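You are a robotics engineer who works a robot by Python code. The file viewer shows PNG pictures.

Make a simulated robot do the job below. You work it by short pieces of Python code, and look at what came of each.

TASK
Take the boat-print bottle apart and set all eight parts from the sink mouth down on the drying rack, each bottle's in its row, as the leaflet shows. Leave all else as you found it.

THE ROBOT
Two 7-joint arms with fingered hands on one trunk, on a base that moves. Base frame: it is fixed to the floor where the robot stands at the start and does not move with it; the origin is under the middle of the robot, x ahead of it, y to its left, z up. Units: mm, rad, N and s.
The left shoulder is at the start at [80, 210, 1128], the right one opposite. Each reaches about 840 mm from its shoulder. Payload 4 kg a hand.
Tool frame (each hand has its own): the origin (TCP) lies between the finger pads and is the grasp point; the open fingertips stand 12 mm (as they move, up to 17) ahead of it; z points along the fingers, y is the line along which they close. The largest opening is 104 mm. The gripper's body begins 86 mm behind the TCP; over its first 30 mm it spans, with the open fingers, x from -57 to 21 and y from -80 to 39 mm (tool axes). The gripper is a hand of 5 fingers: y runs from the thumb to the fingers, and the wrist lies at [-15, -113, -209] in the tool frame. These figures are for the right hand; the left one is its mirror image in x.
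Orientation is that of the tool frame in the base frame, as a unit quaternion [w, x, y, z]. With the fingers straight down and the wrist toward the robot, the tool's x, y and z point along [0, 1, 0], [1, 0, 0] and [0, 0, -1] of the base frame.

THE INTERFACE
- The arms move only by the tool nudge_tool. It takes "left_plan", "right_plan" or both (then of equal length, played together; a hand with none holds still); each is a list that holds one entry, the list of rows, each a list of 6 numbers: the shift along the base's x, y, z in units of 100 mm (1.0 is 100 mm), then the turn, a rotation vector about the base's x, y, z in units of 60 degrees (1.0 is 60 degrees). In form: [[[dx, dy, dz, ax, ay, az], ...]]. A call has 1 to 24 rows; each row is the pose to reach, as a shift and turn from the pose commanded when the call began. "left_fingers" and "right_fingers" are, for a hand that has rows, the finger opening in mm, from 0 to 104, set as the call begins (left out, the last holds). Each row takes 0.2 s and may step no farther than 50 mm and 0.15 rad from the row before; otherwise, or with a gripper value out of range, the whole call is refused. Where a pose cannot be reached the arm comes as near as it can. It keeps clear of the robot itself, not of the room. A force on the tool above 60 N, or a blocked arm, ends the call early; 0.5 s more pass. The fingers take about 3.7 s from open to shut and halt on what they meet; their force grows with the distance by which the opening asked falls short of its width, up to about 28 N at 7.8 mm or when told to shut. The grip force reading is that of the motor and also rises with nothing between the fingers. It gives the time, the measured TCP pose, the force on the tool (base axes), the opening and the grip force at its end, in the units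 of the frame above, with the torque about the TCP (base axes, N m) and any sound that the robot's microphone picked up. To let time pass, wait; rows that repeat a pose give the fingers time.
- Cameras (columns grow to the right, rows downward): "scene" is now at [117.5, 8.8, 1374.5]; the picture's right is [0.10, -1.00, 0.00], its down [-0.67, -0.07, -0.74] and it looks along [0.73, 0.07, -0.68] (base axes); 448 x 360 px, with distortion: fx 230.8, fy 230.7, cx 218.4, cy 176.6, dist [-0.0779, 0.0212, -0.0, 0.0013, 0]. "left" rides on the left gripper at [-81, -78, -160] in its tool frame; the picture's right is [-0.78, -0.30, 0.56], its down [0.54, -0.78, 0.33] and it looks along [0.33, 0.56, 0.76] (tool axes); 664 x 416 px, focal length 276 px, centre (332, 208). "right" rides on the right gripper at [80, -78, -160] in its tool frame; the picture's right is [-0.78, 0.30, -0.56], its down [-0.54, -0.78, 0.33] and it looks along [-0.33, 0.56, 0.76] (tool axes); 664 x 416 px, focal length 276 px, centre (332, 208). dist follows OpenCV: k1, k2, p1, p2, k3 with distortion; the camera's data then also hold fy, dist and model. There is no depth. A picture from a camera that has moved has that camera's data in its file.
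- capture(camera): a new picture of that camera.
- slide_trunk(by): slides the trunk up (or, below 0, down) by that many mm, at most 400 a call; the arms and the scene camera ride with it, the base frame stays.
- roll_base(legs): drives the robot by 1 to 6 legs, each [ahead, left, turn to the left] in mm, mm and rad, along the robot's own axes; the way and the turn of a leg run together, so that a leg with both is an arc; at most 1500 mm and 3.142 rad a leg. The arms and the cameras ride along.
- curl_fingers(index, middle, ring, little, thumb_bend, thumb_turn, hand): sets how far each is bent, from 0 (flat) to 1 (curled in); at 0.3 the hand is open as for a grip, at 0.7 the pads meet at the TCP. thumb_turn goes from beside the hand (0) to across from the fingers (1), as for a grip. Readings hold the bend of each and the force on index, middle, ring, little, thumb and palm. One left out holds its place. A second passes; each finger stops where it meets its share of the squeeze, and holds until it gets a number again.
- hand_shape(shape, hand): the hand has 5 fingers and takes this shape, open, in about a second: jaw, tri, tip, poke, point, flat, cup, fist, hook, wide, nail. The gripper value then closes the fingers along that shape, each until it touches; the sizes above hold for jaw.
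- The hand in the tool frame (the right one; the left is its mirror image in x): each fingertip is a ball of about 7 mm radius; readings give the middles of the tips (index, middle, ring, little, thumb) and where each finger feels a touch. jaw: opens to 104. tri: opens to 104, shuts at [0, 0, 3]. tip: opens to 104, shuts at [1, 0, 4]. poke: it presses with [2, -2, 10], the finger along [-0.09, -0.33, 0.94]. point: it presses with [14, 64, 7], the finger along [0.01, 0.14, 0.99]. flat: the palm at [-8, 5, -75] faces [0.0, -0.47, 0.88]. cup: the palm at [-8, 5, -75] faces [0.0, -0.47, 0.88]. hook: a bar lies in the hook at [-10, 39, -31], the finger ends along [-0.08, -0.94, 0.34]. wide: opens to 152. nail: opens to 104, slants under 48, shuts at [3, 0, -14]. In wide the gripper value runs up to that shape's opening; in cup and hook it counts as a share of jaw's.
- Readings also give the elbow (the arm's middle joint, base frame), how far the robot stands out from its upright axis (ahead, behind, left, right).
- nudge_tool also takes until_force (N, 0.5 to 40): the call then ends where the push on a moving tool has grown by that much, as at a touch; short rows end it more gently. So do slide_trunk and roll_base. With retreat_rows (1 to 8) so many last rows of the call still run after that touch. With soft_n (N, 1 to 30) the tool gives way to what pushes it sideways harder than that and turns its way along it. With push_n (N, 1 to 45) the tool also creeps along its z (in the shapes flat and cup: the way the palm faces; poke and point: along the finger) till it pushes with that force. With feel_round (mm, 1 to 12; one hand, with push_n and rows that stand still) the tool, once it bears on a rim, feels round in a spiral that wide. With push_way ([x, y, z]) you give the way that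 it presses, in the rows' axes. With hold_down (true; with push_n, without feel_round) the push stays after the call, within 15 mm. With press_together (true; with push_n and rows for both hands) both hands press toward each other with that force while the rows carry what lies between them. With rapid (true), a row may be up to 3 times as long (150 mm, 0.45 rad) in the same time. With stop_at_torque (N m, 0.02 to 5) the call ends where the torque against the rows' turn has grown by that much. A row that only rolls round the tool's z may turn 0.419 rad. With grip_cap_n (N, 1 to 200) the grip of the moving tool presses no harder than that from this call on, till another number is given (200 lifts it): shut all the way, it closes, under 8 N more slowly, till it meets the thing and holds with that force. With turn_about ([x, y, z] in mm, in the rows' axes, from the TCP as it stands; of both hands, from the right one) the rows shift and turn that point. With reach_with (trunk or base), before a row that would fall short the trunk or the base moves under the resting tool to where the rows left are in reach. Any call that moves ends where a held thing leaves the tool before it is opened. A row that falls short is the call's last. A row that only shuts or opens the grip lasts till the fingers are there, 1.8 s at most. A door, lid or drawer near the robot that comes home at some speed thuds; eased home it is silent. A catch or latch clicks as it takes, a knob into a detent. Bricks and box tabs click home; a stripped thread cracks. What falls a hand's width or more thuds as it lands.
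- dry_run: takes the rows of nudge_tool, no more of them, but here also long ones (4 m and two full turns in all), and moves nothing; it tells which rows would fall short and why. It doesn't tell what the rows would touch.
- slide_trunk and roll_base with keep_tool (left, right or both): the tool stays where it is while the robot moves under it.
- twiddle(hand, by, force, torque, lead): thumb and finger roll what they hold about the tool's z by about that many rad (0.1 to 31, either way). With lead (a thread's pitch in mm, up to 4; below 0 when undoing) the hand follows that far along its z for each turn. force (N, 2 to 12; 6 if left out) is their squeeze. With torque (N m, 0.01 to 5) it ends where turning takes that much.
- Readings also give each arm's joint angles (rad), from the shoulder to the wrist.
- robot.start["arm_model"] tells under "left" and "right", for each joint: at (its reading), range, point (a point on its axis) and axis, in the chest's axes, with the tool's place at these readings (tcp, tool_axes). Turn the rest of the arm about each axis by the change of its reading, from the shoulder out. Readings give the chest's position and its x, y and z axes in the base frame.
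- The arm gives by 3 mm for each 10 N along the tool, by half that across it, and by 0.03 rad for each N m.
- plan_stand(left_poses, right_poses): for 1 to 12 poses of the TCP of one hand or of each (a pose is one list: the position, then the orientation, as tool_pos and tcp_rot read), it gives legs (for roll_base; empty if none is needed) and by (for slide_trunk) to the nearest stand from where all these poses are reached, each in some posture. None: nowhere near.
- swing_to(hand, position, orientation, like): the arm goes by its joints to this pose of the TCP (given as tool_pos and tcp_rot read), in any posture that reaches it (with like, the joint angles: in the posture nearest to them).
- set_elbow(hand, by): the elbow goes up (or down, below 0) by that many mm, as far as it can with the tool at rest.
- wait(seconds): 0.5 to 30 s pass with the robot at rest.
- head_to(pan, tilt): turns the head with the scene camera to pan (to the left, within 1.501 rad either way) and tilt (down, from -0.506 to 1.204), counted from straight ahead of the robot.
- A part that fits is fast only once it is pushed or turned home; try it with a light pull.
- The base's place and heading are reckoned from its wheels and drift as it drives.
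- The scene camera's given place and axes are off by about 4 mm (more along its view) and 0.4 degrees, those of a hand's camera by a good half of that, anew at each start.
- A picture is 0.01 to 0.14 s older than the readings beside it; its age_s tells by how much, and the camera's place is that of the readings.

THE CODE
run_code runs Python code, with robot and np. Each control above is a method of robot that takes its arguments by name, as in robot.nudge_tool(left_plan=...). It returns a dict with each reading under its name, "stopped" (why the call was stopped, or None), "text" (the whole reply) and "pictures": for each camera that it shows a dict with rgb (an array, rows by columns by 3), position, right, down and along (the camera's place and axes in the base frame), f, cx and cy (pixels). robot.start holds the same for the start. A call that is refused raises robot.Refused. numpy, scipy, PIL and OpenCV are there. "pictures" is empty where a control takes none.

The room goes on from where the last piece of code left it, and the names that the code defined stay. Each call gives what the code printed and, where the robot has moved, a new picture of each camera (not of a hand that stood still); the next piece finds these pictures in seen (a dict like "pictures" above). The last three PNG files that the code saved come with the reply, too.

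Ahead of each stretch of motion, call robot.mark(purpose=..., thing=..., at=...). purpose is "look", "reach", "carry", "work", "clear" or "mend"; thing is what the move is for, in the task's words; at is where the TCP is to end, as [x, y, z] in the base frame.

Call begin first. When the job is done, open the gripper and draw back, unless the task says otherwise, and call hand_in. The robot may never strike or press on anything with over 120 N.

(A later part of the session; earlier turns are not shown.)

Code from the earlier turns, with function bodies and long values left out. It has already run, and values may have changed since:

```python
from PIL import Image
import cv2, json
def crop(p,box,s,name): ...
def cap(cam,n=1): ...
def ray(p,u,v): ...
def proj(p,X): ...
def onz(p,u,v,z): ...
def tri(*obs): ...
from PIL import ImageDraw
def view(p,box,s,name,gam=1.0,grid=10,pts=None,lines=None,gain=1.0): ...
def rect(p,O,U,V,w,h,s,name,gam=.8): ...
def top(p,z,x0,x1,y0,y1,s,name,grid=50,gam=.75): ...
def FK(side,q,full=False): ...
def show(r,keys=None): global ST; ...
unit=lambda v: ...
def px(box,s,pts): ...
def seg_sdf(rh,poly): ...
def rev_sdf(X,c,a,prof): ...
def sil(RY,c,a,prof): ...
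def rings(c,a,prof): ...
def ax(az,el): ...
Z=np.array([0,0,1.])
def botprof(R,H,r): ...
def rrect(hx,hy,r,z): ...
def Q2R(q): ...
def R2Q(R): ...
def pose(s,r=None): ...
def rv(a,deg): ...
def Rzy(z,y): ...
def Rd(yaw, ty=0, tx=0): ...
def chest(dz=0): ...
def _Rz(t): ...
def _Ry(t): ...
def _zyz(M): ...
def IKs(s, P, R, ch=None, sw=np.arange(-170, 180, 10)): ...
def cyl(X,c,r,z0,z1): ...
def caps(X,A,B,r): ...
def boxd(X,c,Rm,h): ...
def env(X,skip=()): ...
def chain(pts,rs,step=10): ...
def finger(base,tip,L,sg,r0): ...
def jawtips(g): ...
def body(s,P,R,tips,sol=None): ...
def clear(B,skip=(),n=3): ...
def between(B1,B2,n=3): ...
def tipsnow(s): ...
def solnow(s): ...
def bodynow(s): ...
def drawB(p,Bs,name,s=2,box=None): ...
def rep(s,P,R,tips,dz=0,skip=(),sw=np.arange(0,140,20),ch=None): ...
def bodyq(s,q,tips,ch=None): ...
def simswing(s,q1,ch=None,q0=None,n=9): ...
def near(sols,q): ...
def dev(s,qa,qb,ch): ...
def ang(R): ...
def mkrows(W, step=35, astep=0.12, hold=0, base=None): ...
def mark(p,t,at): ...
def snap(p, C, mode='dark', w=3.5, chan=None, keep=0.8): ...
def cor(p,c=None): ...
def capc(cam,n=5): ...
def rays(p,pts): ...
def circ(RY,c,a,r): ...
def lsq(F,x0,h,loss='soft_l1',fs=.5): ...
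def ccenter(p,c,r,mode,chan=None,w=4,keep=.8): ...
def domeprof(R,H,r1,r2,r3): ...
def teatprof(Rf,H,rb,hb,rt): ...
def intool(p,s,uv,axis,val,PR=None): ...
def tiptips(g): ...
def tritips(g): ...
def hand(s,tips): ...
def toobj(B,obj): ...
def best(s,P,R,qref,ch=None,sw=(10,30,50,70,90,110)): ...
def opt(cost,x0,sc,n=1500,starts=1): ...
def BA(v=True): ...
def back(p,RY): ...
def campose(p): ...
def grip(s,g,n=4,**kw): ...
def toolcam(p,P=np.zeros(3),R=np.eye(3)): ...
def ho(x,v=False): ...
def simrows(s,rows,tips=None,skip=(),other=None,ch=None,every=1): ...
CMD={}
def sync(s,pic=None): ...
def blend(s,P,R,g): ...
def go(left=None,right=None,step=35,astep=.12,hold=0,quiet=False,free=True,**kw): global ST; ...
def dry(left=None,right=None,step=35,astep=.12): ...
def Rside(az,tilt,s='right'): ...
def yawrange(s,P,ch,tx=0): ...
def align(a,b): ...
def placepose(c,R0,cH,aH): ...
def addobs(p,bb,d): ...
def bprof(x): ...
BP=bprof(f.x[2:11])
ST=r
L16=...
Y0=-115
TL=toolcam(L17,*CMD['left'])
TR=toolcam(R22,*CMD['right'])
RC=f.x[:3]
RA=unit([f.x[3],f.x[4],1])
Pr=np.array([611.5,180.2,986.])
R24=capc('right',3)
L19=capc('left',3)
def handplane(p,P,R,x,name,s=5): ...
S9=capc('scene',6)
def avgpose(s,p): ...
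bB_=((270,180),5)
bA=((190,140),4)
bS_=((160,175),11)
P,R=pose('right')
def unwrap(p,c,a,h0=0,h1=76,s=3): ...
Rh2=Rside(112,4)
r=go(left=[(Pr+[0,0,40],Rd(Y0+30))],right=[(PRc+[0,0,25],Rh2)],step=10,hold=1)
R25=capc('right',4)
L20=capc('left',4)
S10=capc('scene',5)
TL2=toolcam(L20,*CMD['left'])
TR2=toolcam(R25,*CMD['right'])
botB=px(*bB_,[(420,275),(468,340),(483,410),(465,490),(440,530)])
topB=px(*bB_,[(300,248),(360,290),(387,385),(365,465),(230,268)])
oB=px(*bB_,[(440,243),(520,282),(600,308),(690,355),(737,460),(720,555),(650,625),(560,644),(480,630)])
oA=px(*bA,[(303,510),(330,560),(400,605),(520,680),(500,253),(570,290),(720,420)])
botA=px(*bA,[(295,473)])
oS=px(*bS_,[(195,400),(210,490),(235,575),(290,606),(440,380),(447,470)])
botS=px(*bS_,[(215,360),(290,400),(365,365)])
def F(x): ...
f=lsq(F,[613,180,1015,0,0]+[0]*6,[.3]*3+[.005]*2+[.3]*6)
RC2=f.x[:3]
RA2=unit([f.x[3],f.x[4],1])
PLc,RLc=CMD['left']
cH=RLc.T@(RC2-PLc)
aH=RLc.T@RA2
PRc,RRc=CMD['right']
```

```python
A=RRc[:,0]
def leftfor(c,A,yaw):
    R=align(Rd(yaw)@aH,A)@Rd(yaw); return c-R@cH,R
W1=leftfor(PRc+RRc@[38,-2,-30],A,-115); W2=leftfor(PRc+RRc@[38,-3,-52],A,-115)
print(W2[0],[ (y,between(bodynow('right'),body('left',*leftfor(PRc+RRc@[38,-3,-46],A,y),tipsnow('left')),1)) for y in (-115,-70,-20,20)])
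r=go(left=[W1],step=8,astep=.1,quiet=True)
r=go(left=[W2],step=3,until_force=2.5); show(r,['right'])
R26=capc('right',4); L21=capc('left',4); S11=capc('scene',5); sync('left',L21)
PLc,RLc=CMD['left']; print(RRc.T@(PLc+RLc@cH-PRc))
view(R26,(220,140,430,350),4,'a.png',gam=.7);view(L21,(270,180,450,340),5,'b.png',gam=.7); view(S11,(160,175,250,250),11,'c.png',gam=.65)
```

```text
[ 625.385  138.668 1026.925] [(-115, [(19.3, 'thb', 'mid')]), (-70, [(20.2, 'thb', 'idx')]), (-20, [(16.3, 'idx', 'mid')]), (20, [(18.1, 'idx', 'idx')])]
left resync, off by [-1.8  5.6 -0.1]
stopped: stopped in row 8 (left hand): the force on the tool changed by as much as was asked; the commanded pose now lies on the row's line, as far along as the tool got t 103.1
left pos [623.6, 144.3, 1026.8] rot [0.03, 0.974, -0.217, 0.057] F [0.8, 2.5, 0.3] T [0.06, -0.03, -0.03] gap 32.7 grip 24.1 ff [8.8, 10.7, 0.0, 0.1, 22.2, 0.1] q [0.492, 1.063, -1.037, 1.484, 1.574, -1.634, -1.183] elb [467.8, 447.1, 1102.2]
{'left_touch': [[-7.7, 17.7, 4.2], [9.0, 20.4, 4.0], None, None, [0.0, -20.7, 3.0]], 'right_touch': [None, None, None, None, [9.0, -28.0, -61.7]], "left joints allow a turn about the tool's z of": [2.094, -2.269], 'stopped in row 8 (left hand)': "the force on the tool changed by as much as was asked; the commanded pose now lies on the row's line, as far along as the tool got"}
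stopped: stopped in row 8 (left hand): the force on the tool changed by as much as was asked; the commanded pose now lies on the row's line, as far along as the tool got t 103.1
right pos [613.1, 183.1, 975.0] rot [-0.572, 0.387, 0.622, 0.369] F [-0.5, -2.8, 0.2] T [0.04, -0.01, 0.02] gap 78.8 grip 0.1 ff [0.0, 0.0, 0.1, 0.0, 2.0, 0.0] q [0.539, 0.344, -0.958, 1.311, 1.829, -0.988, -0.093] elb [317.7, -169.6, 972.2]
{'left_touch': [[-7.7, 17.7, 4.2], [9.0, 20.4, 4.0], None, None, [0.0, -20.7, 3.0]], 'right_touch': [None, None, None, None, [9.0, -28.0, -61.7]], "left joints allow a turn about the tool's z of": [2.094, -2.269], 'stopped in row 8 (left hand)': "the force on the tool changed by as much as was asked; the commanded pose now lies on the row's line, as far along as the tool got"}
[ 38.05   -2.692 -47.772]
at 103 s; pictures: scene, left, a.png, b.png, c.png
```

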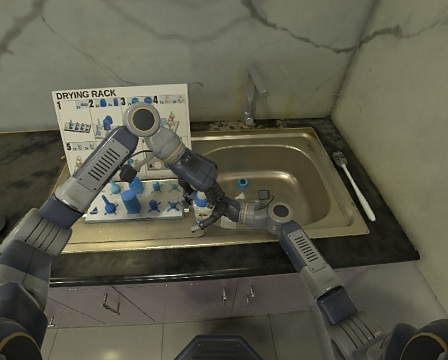

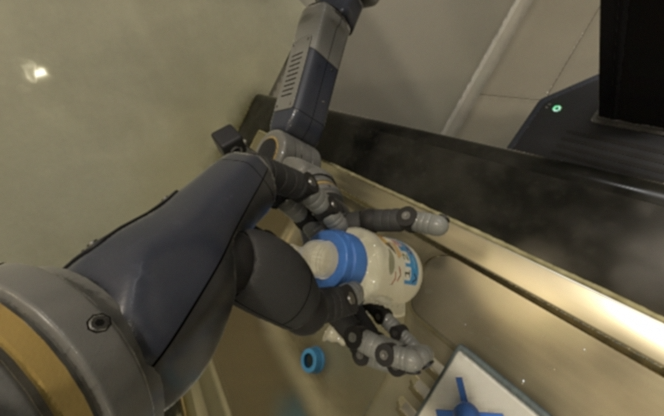

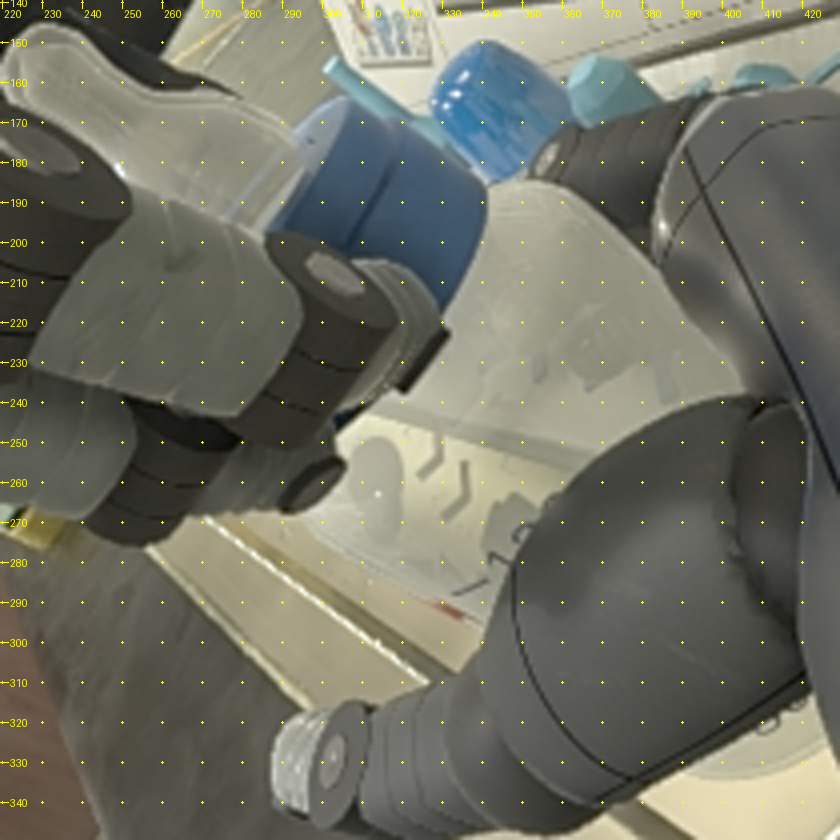

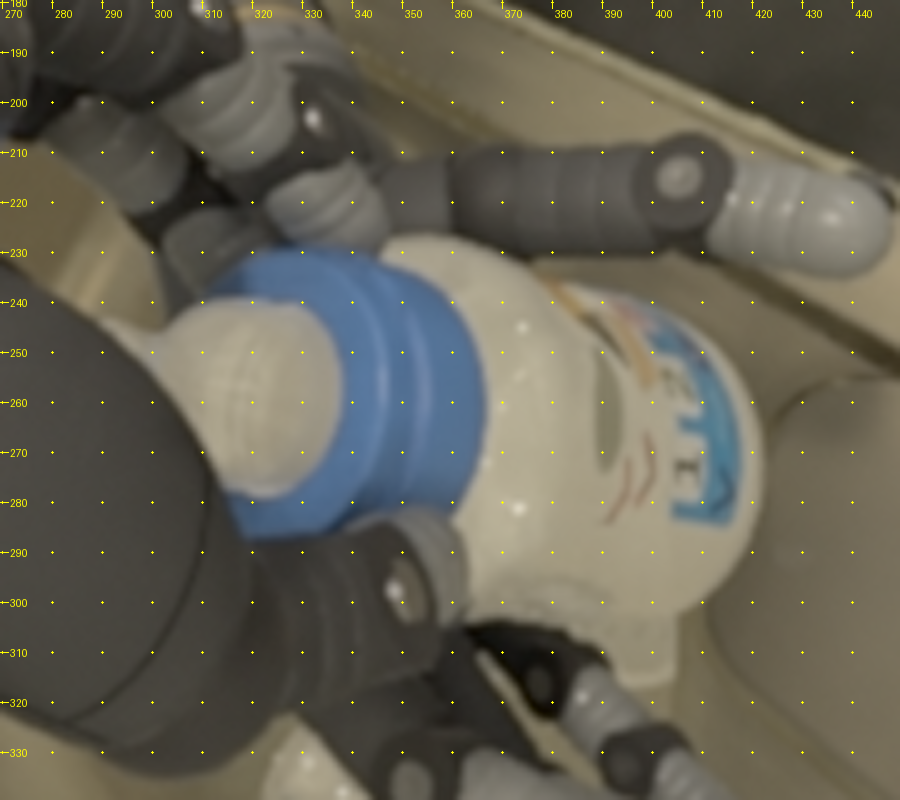

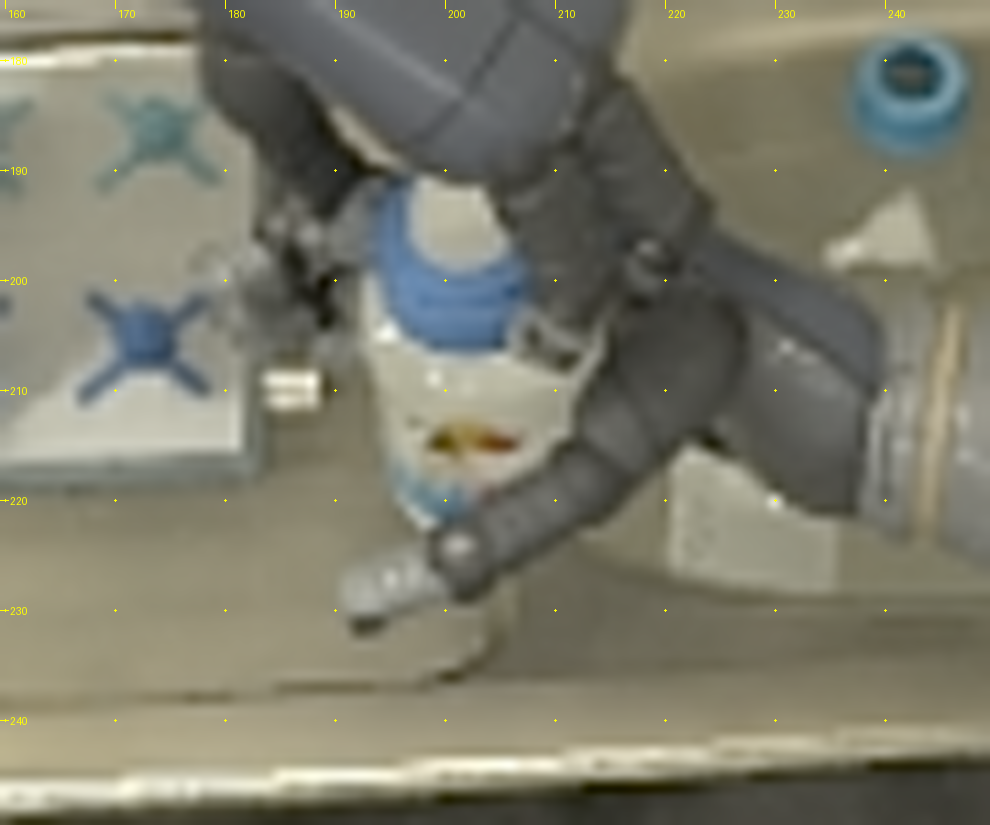

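```python
r=robot.curl_fingers(hand='right',index=.9,middle=.9,ring=.9,thumb_bend=.9); show(r); print(r['right_fingertips'],r['right_bend'])
R27=capc('right',4); L22=capc('left',4); S12=capc('scene',5)
view(R27,(220,140,430,350),4,'a.png',gam=.7);view(L22,(270,180,450,340),5,'b.png',gam=.7); view(S12,(160,175,250,250),11,'c.png',gam=.65)
```

```text
stopped: None t 104.6
left pos [621.9, 142.6, 1026.8] rot [0.03, 0.974, -0.217, 0.057] F [-2.1, 0.7, 0.6] T [0.04, -0.03, -0.04] gap 31.2 grip 23.4 ff [11.0, 13.2, 0.0, 0.0, 24.8, 0.0] q [0.49, 1.063, -1.037, 1.485, 1.576, -1.634, -1.182] elb [467.8, 447.1, 1102.2]
right pos [613.1, 182.2, 975.0] rot [-0.573, 0.388, 0.62, 0.37] F [2.6, -2.2, -0.5] T [0.07, 0.16, 0.05] gap 18.7 grip 19.3 ff [12.0, 3.1, 4.2, 0.0, 18.7, 0.0] q [0.539, 0.346, -0.956, 1.309, 1.831, -0.988, -0.091] elb [319.0, -170.8, 972.5]
{'left_mean force': [-0.26, 2.24, 0.09], 'left_touch': [[-9.2, 18.2, 3.8], [7.9, 20.3, 4.0], None, None, [0.5, -21.3, 3.4]], 'right_mean force': [0.14, -2.43, -0.34], 'right_touch': [[11.6, 22.0, -42.1], [-9.6, -4.2, -18.3], [-25.9, 1.6, -19.4], None, [8.5, -28.9, -61.4]]}
[[6.0, -1.6, -8.0], [-9.6, -3.8, -13.2], [-25.5, -2.9, -13.1], [-43.3, 47.5, -13.7], [3.5, -34.3, 3.4]] [0.76, 0.77, 0.76, 0.4, 0.55, 0.99]
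at 105 s; pictures: scene, right, a.png, b.png, c.png
```

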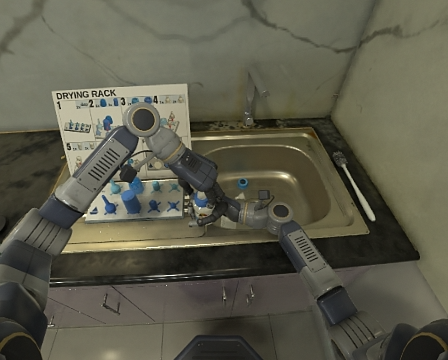

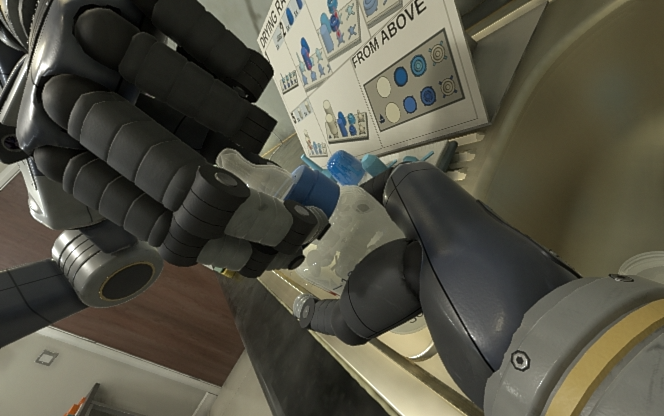

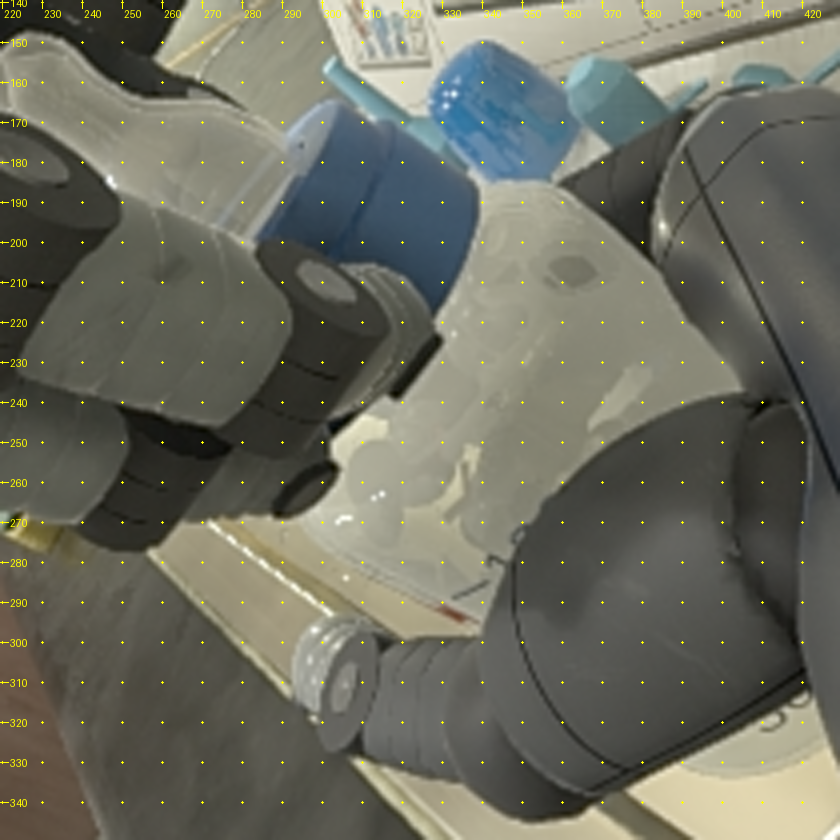

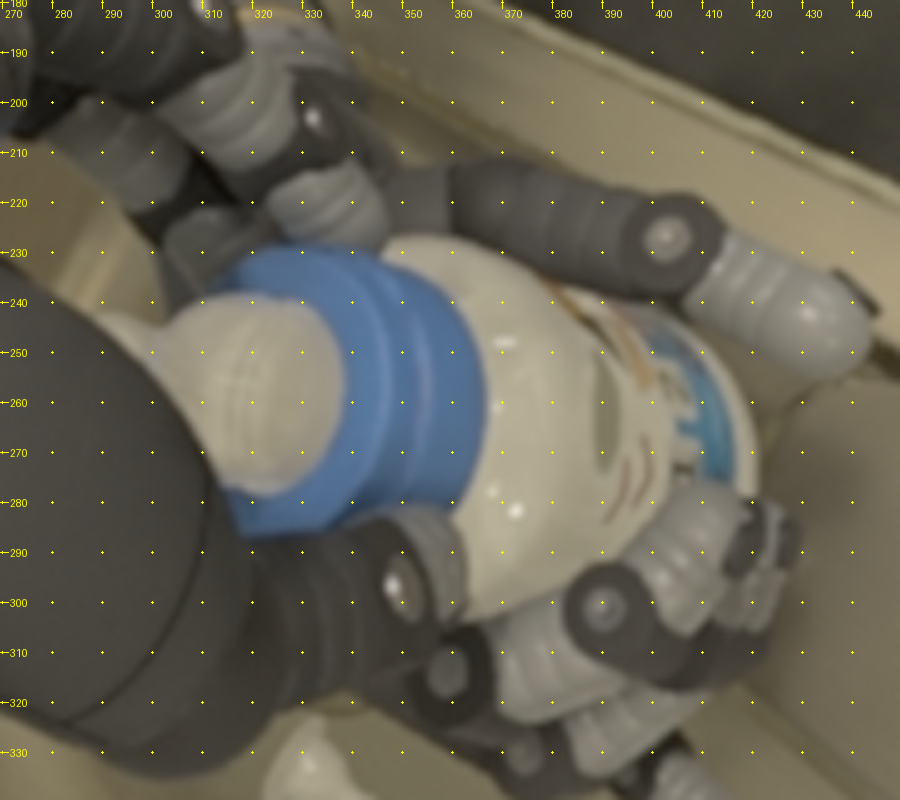

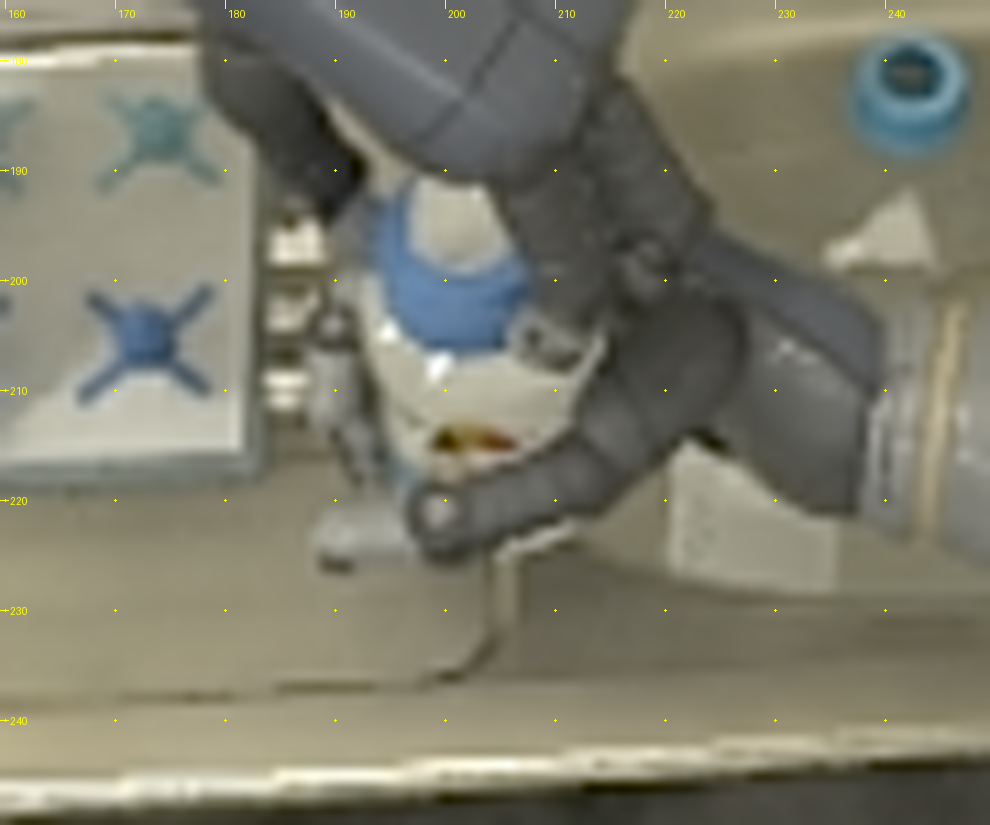

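```python
r=robot.wait(seconds=1.5); show(r); print(r['right_fingertips'],r['right_bend'])
```

```text
stopped: None t 106.1
left pos [622.0, 142.6, 1026.6] rot [0.033, 0.974, -0.217, 0.058] F [-2.6, 0.6, -0.4] T [-0.14, 0.14, -0.06] gap 31.8 grip 28.4 ff [12.5, 13.6, 0.0, 0.0, 24.5, 0.1] q [0.492, 1.061, -1.035, 1.482, 1.58, -1.634, -1.185] elb [467.5, 447.2, 1104.3]
right pos [612.7, 182.5, 975.4] rot [-0.574, 0.386, 0.621, 0.37] F [2.0, -1.0, 0.0] T [0.17, 0.06, 0.12] gap 18.5 grip 35.1 ff [17.1, 9.5, 10.5, 0.1, 33.2, 0.0] q [0.536, 0.349, -0.955, 1.304, 1.84, -0.991, -0.098] elb [322.3, -172.0, 970.9]
{'left_mean force': [-1.99, 1.07, 0.3], 'left_touch': [[-7.5, 18.1, 3.8], [8.1, 19.6, 4.0], None, None, [-0.1, -21.2, 3.2]], 'right_mean force': [1.93, -0.54, 0.11], 'right_touch': [[7.0, 14.9, -30.7], [-9.5, -5.4, -19.6], [-26.2, -5.1, -19.2], None, [9.1, -30.0, -62.9]]}
[[4.8, -7.4, -13.4], [-10.4, -5.6, -15.2], [-25.7, -6.6, -14.7], [-43.2, 47.9, -13.8], [3.2, -36.8, 2.8]] [0.79, 0.79, 0.78, 0.4, 0.55, 0.97]
at 106 s; pictures: scene
```

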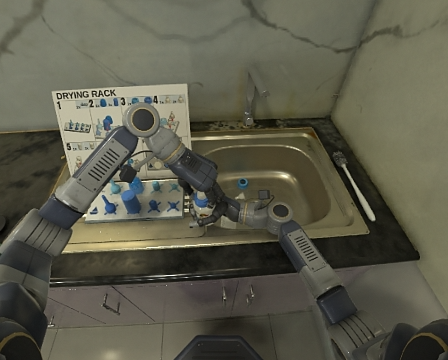

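```python
L23=capc('left',3); R28=capc('right',3); S13=capc('scene',4); blend('left',*pose('left'),.3); blend('left',*campose(L23),.3)
PLc,RLc=CMD['left']; AX=RLc@unit(aH+[.01,-.01,0]); CC=PLc+RLc@[1.5,-1.2,4]; print(AX,CC)
def turned(P,R,deg,rise=0): return (CC+rv(AX,deg)@(P-CC)+AX*rise,rv(AX,deg)@R)
mark('work','ring of the boat-print bottle',PLc)
r=go(left=[turned(PLc,RLc,d,d/360*3) for d in (10,20,30)],astep=.06,stop_at_torque=1.3,free=False); show(r,['right'])
R29=capc('right',4); L24=capc('left',4); S14=capc('scene',5)
def pair(a,b,box,s,name,gam=.7):
    Image.fromarray(np.hstack([np.array(view(p,box,s,'tmp.jpg',gam=gam)) for p in (a,b)])).save(name)
pair(R28,R29,(250,140,420,340),4,'a.png'); pair(L23,L24,(280,200,440,340),4,'b.png'); pair(S13,S14,(180,185,230,235),12,'c.png')
```

```text
[-0.023  0.071  0.997] [ 625.4    142.784 1022.803]
stopped: None t 108.8
left pos [622.6, 142.0, 1028.3] rot [0.029, 0.998, 0.033, 0.045] F [-3.0, 0.8, -1.6] T [-0.11, -0.04, -0.73] gap 28.8 grip 27.8 ff [14.1, 15.0, 0.0, 0.0, 25.7, 0.0] q [0.602, 0.96, -1.059, 1.717, 1.335, -1.464, -0.665] elb [438.3, 458.8, 1078.0]
{'left_touch': [[-6.9, 17.6, 2.4], [7.8, 20.3, 3.2], None, None, [1.6, -22.1, 2.8]], 'right_touch': [[8.0, 23.3, -53.8], [-8.9, -8.4, -22.8], [-25.5, -4.3, -22.6], None, [9.2, -25.0, -69.2]], "left joints allow a turn about the tool's z of": [2.618, -1.745]}
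stopped: None t 108.8
right pos [611.2, 184.2, 973.5] rot [-0.579, 0.378, 0.625, 0.361] F [3.0, -0.7, 1.3] T [0.1, 0.17, 0.81] gap 18.5 grip 42.9 ff [29.2, 8.2, 10.8, 0.1, 38.2, 0.0] q [0.524, 0.367, -0.955, 1.288, 1.852, -1.011, -0.096] elb [326.2, -173.2, 975.1]
{'left_touch': [[-6.9, 17.6, 2.4], [7.8, 20.3, 3.2], None, None, [1.6, -22.1, 2.8]], 'right_touch': [[8.0, 23.3, -53.8], [-8.9, -8.4, -22.8], [-25.5, -4.3, -22.6], None, [9.2, -25.0, -69.2]], "left joints allow a turn about the tool's z of": [2.618, -1.745]}
at 109 s; pictures: scene, left, a.png, b.png, c.png
```

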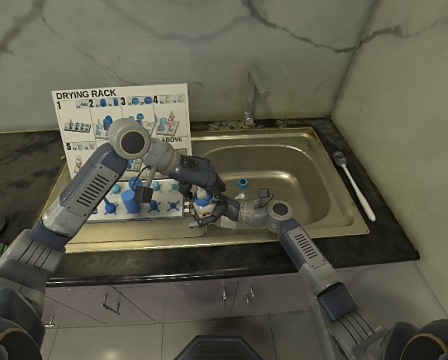

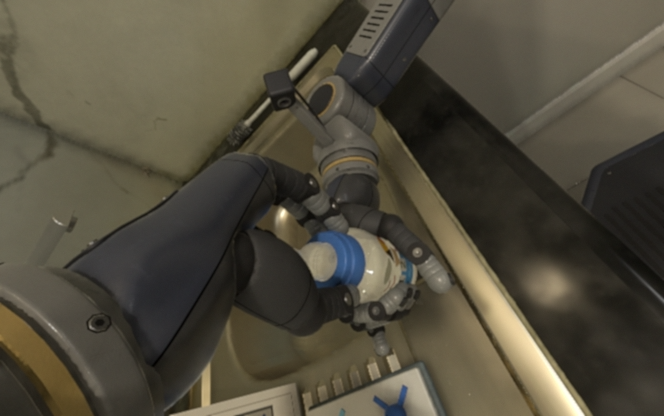

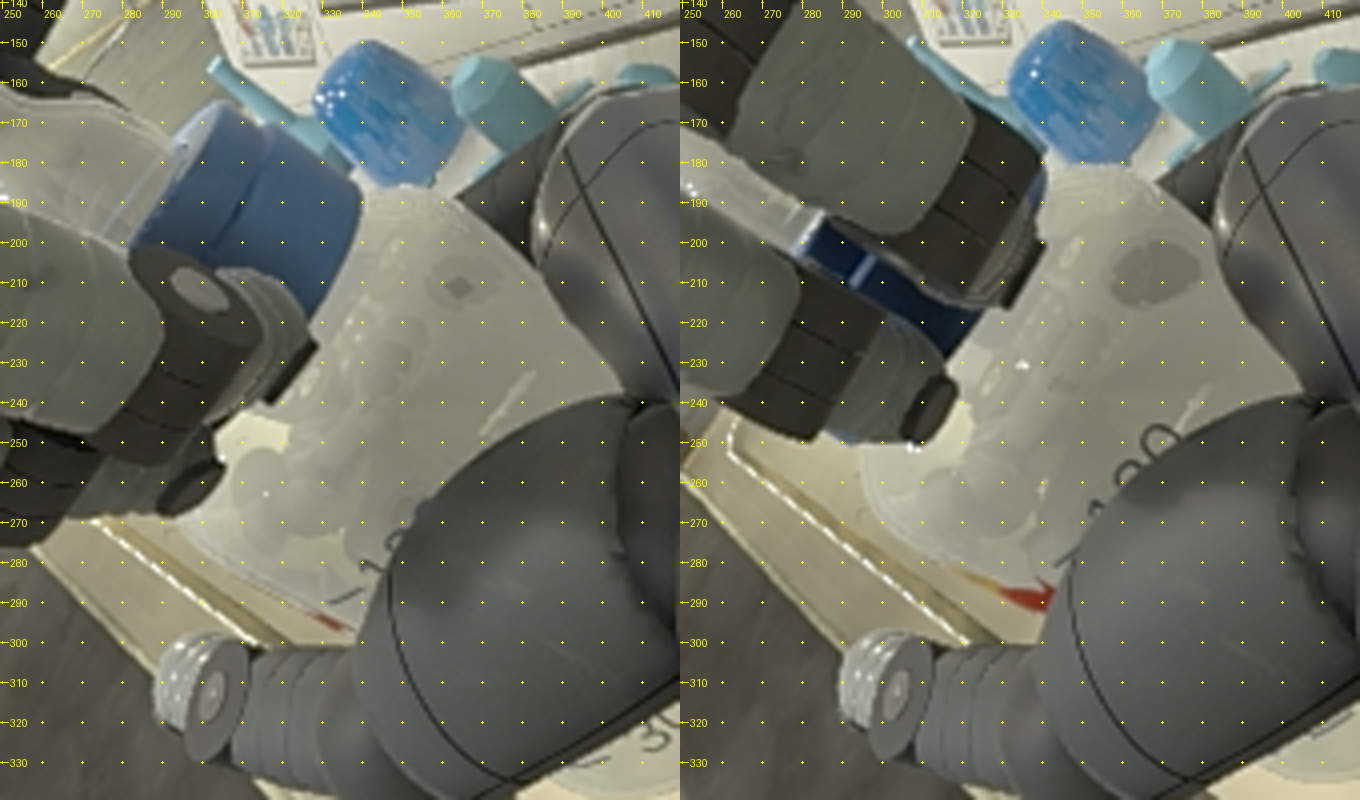

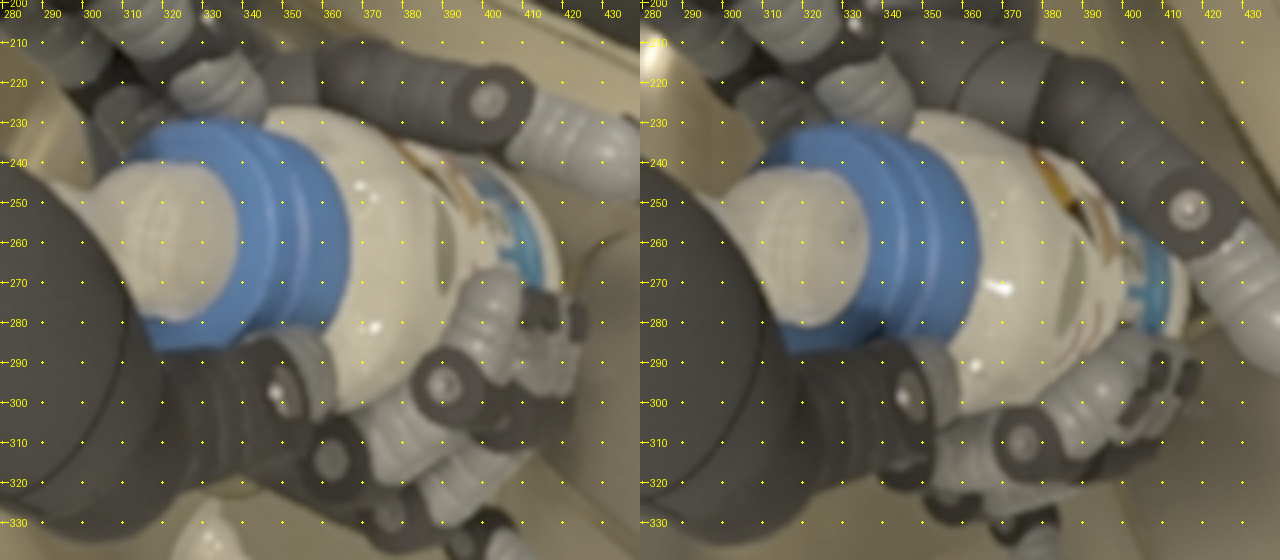

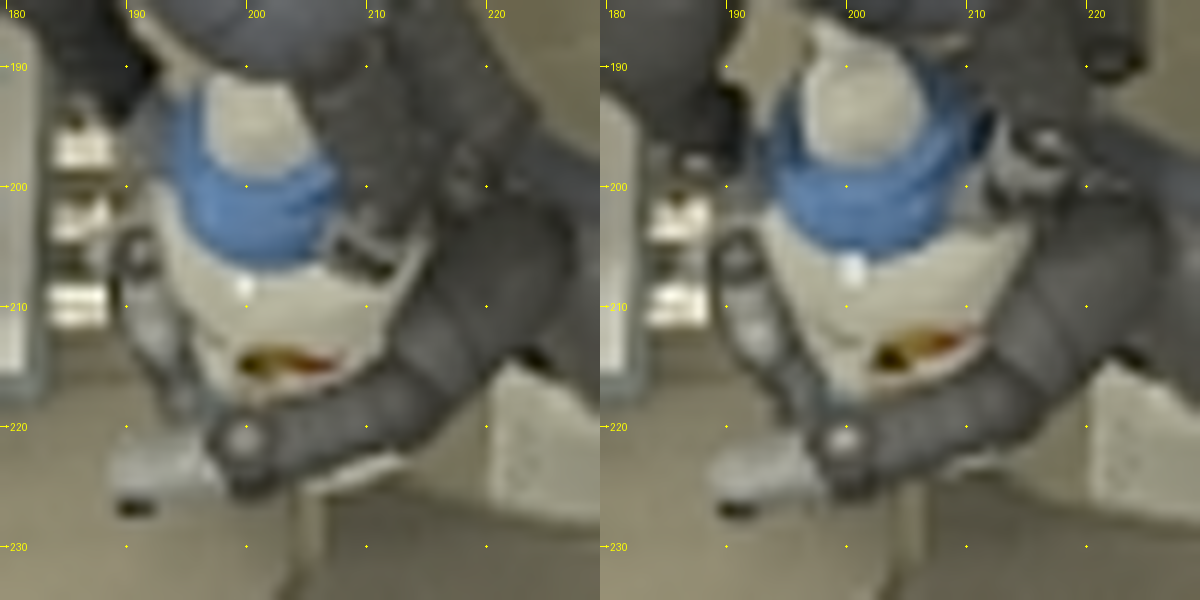

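```python
r=go(left=[turned(PLc,RLc,d,d/360*3) for d in (40,50)],astep=.06,stop_at_torque=.8,free=False); show(r,['right']); print(r['left_fingertips'],r['left_bend'])
R30=capc('right',4); L25=capc('left',4); S15=capc('scene',5)
pair(R29,R30,(250,140,420,340),4,'a.png'); pair(L24,L25,(280,200,440,340),4,'b.png'); pair(S14,S15,(180,185,230,235),12,'c.png')
```

```text
left resync, off by [-3.6 -6.9  0.9]
stopped: stopped in row 5 (left hand): the held thing left the tool; the commanded pose is now the measured one t 110.5
left pos [620.6, 134.3, 1028.1] rot [0.026, 0.985, 0.167, 0.038] F [-0.5, -8.3, -1.1] T [0.02, 0.01, -0.07] gap 8.0 grip 27.7 ff [0.0, 8.5, 0.1, 0.1, 0.0, 0.0] q [0.611, 0.911, -1.084, 1.834, 1.136, -1.422, -0.344] elb [431.2, 457.3, 1066.9]
{'left_touch': [None, [7.8, 2.1, 3.4], None, None, None], 'right_touch': [[9.5, 23.0, -52.3], [-8.7, -8.6, -23.8], [-24.1, -7.8, -25.6], None, [8.3, -25.3, -68.9]], "left joints allow a turn about the tool's z of": [2.967, -1.396], 'stopped in row 5 (left hand)': 'the held thing left the tool; the commanded pose is now the measured one'}
stopped: stopped in row 5 (left hand): the held thing left the tool; the commanded pose is now the measured one t 110.5
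right pos [606.9, 192.8, 971.6] rot [-0.576, 0.389, 0.632, 0.343] F [0.7, 8.0, 1.1] T [-0.48, 0.01, 0.18] gap 18.6 grip 37.0 ff [27.1, 5.8, 9.8, 0.0, 30.8, 0.0] q [0.513, 0.379, -0.977, 1.309, 1.803, -0.984, -0.044] elb [332.5, -175.3, 976.0]
{'left_touch': [None, [7.8, 2.1, 3.4], None, None, None], 'right_touch': [[9.5, 23.0, -52.3], [-8.7, -8.6, -23.8], [-24.1, -7.8, -25.6], None, [8.3, -25.3, -68.9]], "left joints allow a turn about the tool's z of": [2.967, -1.396], 'stopped in row 5 (left hand)': 'the held thing left the tool; the commanded pose is now the measured one'}
[[-5.0, 7.6, 2.3], [8.0, 5.8, 1.8], [24.8, -4.0, -65.9], [36.7, -5.3, -70.0], [-13.7, 9.4, -8.0]] [0.7, 0.71, 1.0, 1.0, 0.73, 0.96]
at 111 s; pictures: scene, right, left, a.png, b.png, c.png
```

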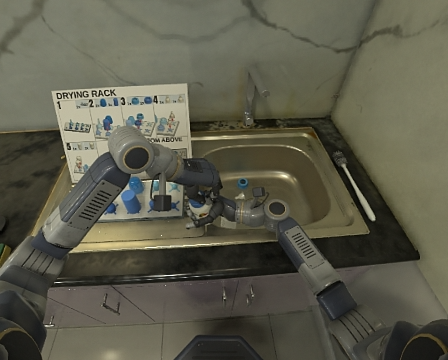

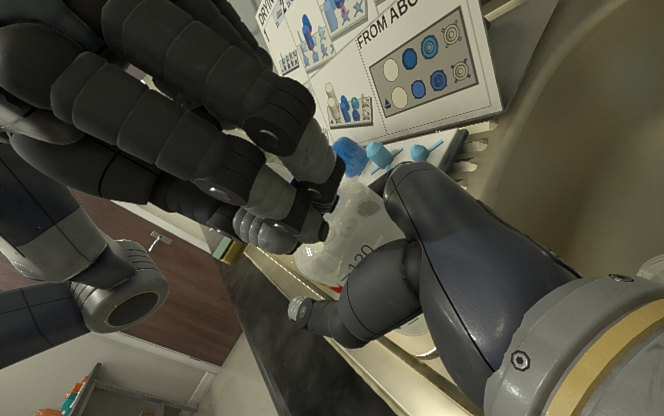

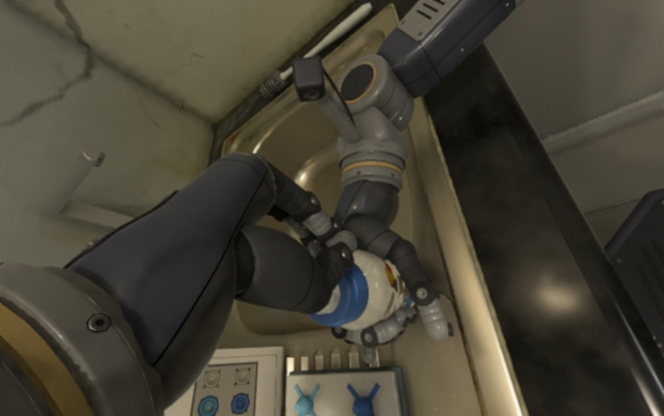

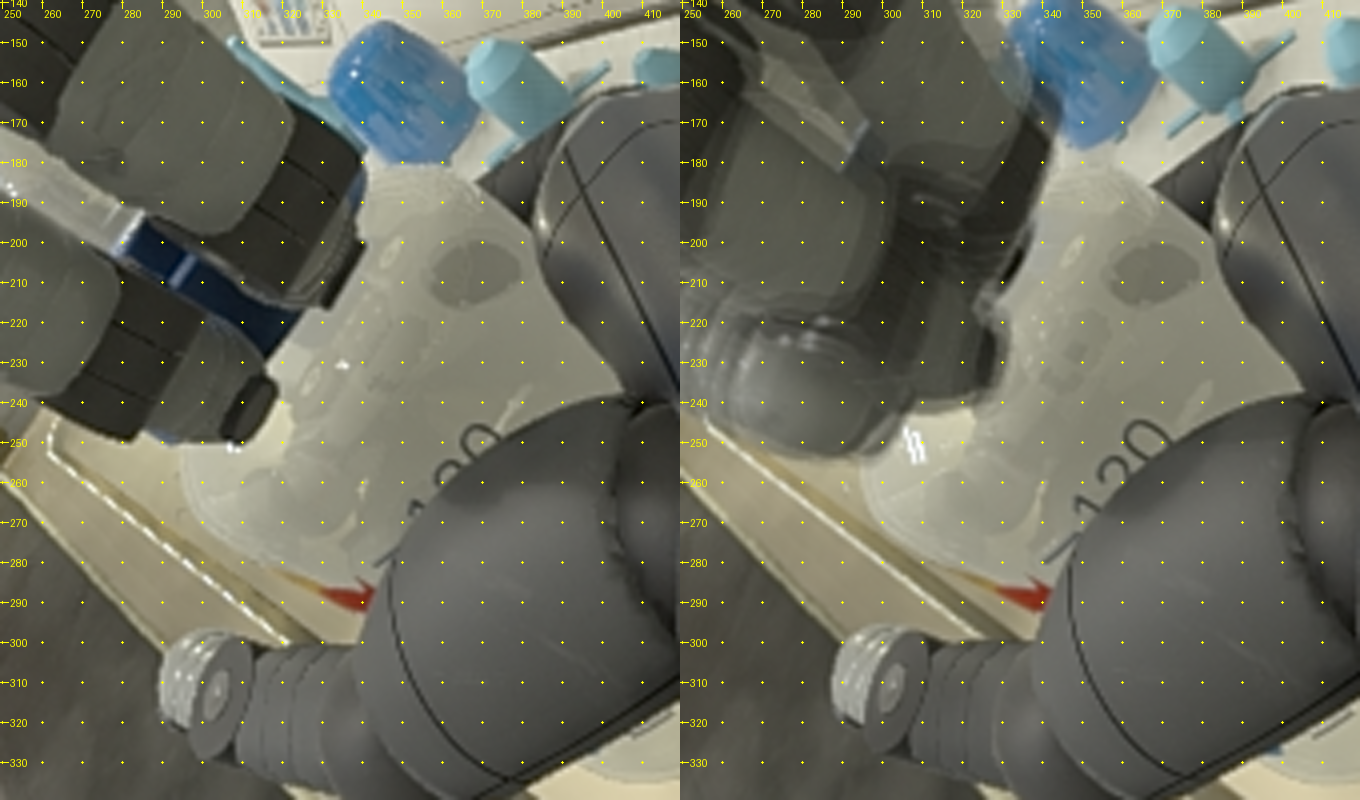

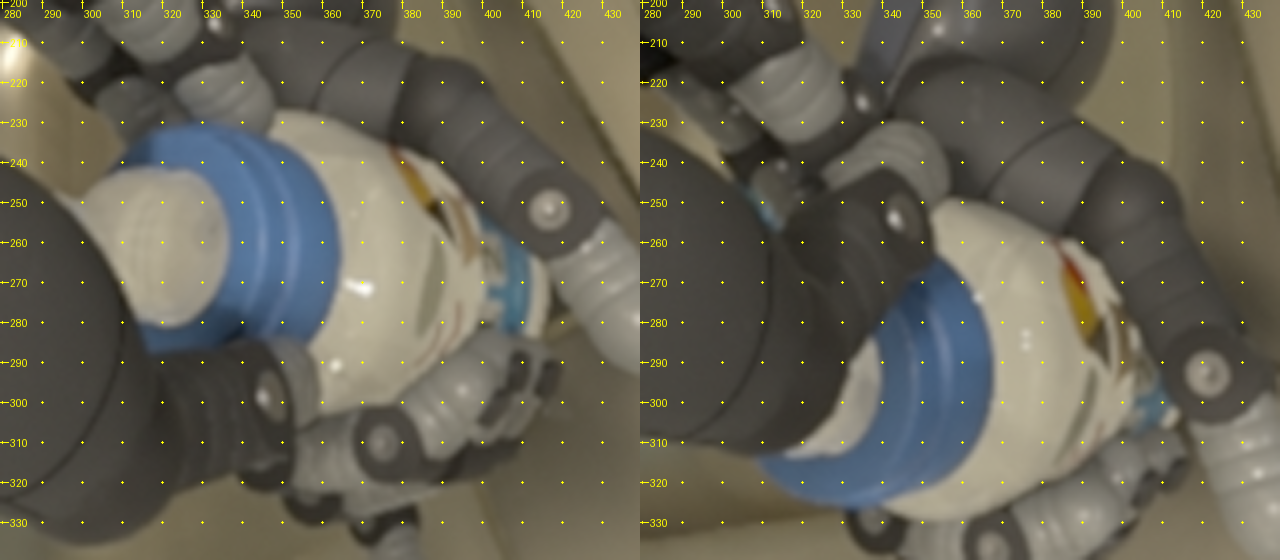

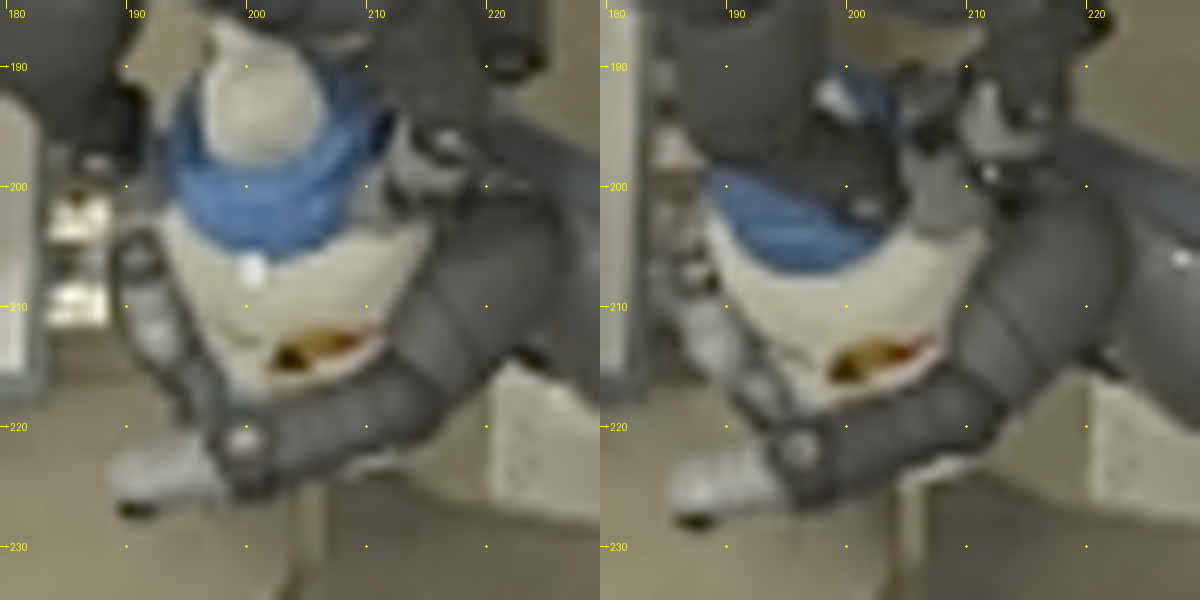

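```python
P,R=CMD['left']
mark('mend','ring of the boat-print bottle',P+AX*40)
r=go(left=[(P+AX*12-R[:,0]*4,R),(P+AX*38-R[:,0]*5-R[:,1]*6,R)],step=[4,7],left_fingers=62,hold=6); show(r,['right']); print(r['left_fingertips'],r['right_fingertips'])
R31=capc('right',4); L26=capc('left',4); S16=capc('scene',5)
view(R31,(200,120,420,340),4,'a.png',gam=.7);view(L26,(270,180,450,340),6,'b.png',gam=.7); view(S16,(170,175,230,235),14,'c.png',gam=.65)
```

```text
stopped: None t 114.1
left pos [613.7, 142.2, 1066.1] rot [0.024, 0.985, 0.168, 0.038] F [0.2, -0.6, -0.3] T [0.0, -0.02, 0.03] gap 63.8 grip 0.2 ff [0.1, 0.1, 0.0, 0.0, 0.0, 0.1] q [0.599, 0.991, -1.005, 1.874, 1.208, -1.506, -0.281] elb [441.6, 462.6, 1083.2]
{'left_mean force': [0.26, 0.21, -0.04], 'right_mean force': [0.06, -0.03, 0.01], 'right_touch': [[8.9, 21.4, -50.7], [-8.8, -10.0, -23.7], [-25.0, -9.4, -25.8], None, [8.0, -25.8, -68.7]], "left joints allow a turn about the tool's z of": [2.967, -1.396]}
stopped: None t 114.1
right pos [610.1, 186.9, 972.3] rot [-0.576, 0.389, 0.627, 0.353] F [-0.7, 0.3, -1.0] T [-0.01, 0.0, 0.01] gap 19.1 grip 39.0 ff [25.3, 5.3, 11.6, 0.0, 35.8, 0.5] q [0.52, 0.368, -0.969, 1.304, 1.817, -0.986, -0.061] elb [328.9, -176.0, 975.0]
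{'left_mean force': [0.26, 0.21, -0.04], 'right_mean force': [0.06, -0.03, 0.01], 'right_touch': [[8.9, 21.4, -50.7], [-8.8, -10.0, -23.7], [-25.0, -9.4, -25.8], None, [8.0, -25.8, -68.7]], "left joints allow a turn about the tool's z of": [2.967, -1.396]}
[[-9.1, 38.1, 3.7], [9.4, 38.6, 3.4], [25.2, -7.1, -56.1], [35.9, -8.0, -61.7], [0.7, -39.2, 2.9]] [[4.7, -6.6, -13.7], [-10.1, -10.2, -18.0], [-25.1, -11.2, -21.0], [-43.2, 47.9, -13.8], [3.7, -36.4, 2.7]]
at 114 s; pictures: scene, left, a.png, b.png, c.png
```

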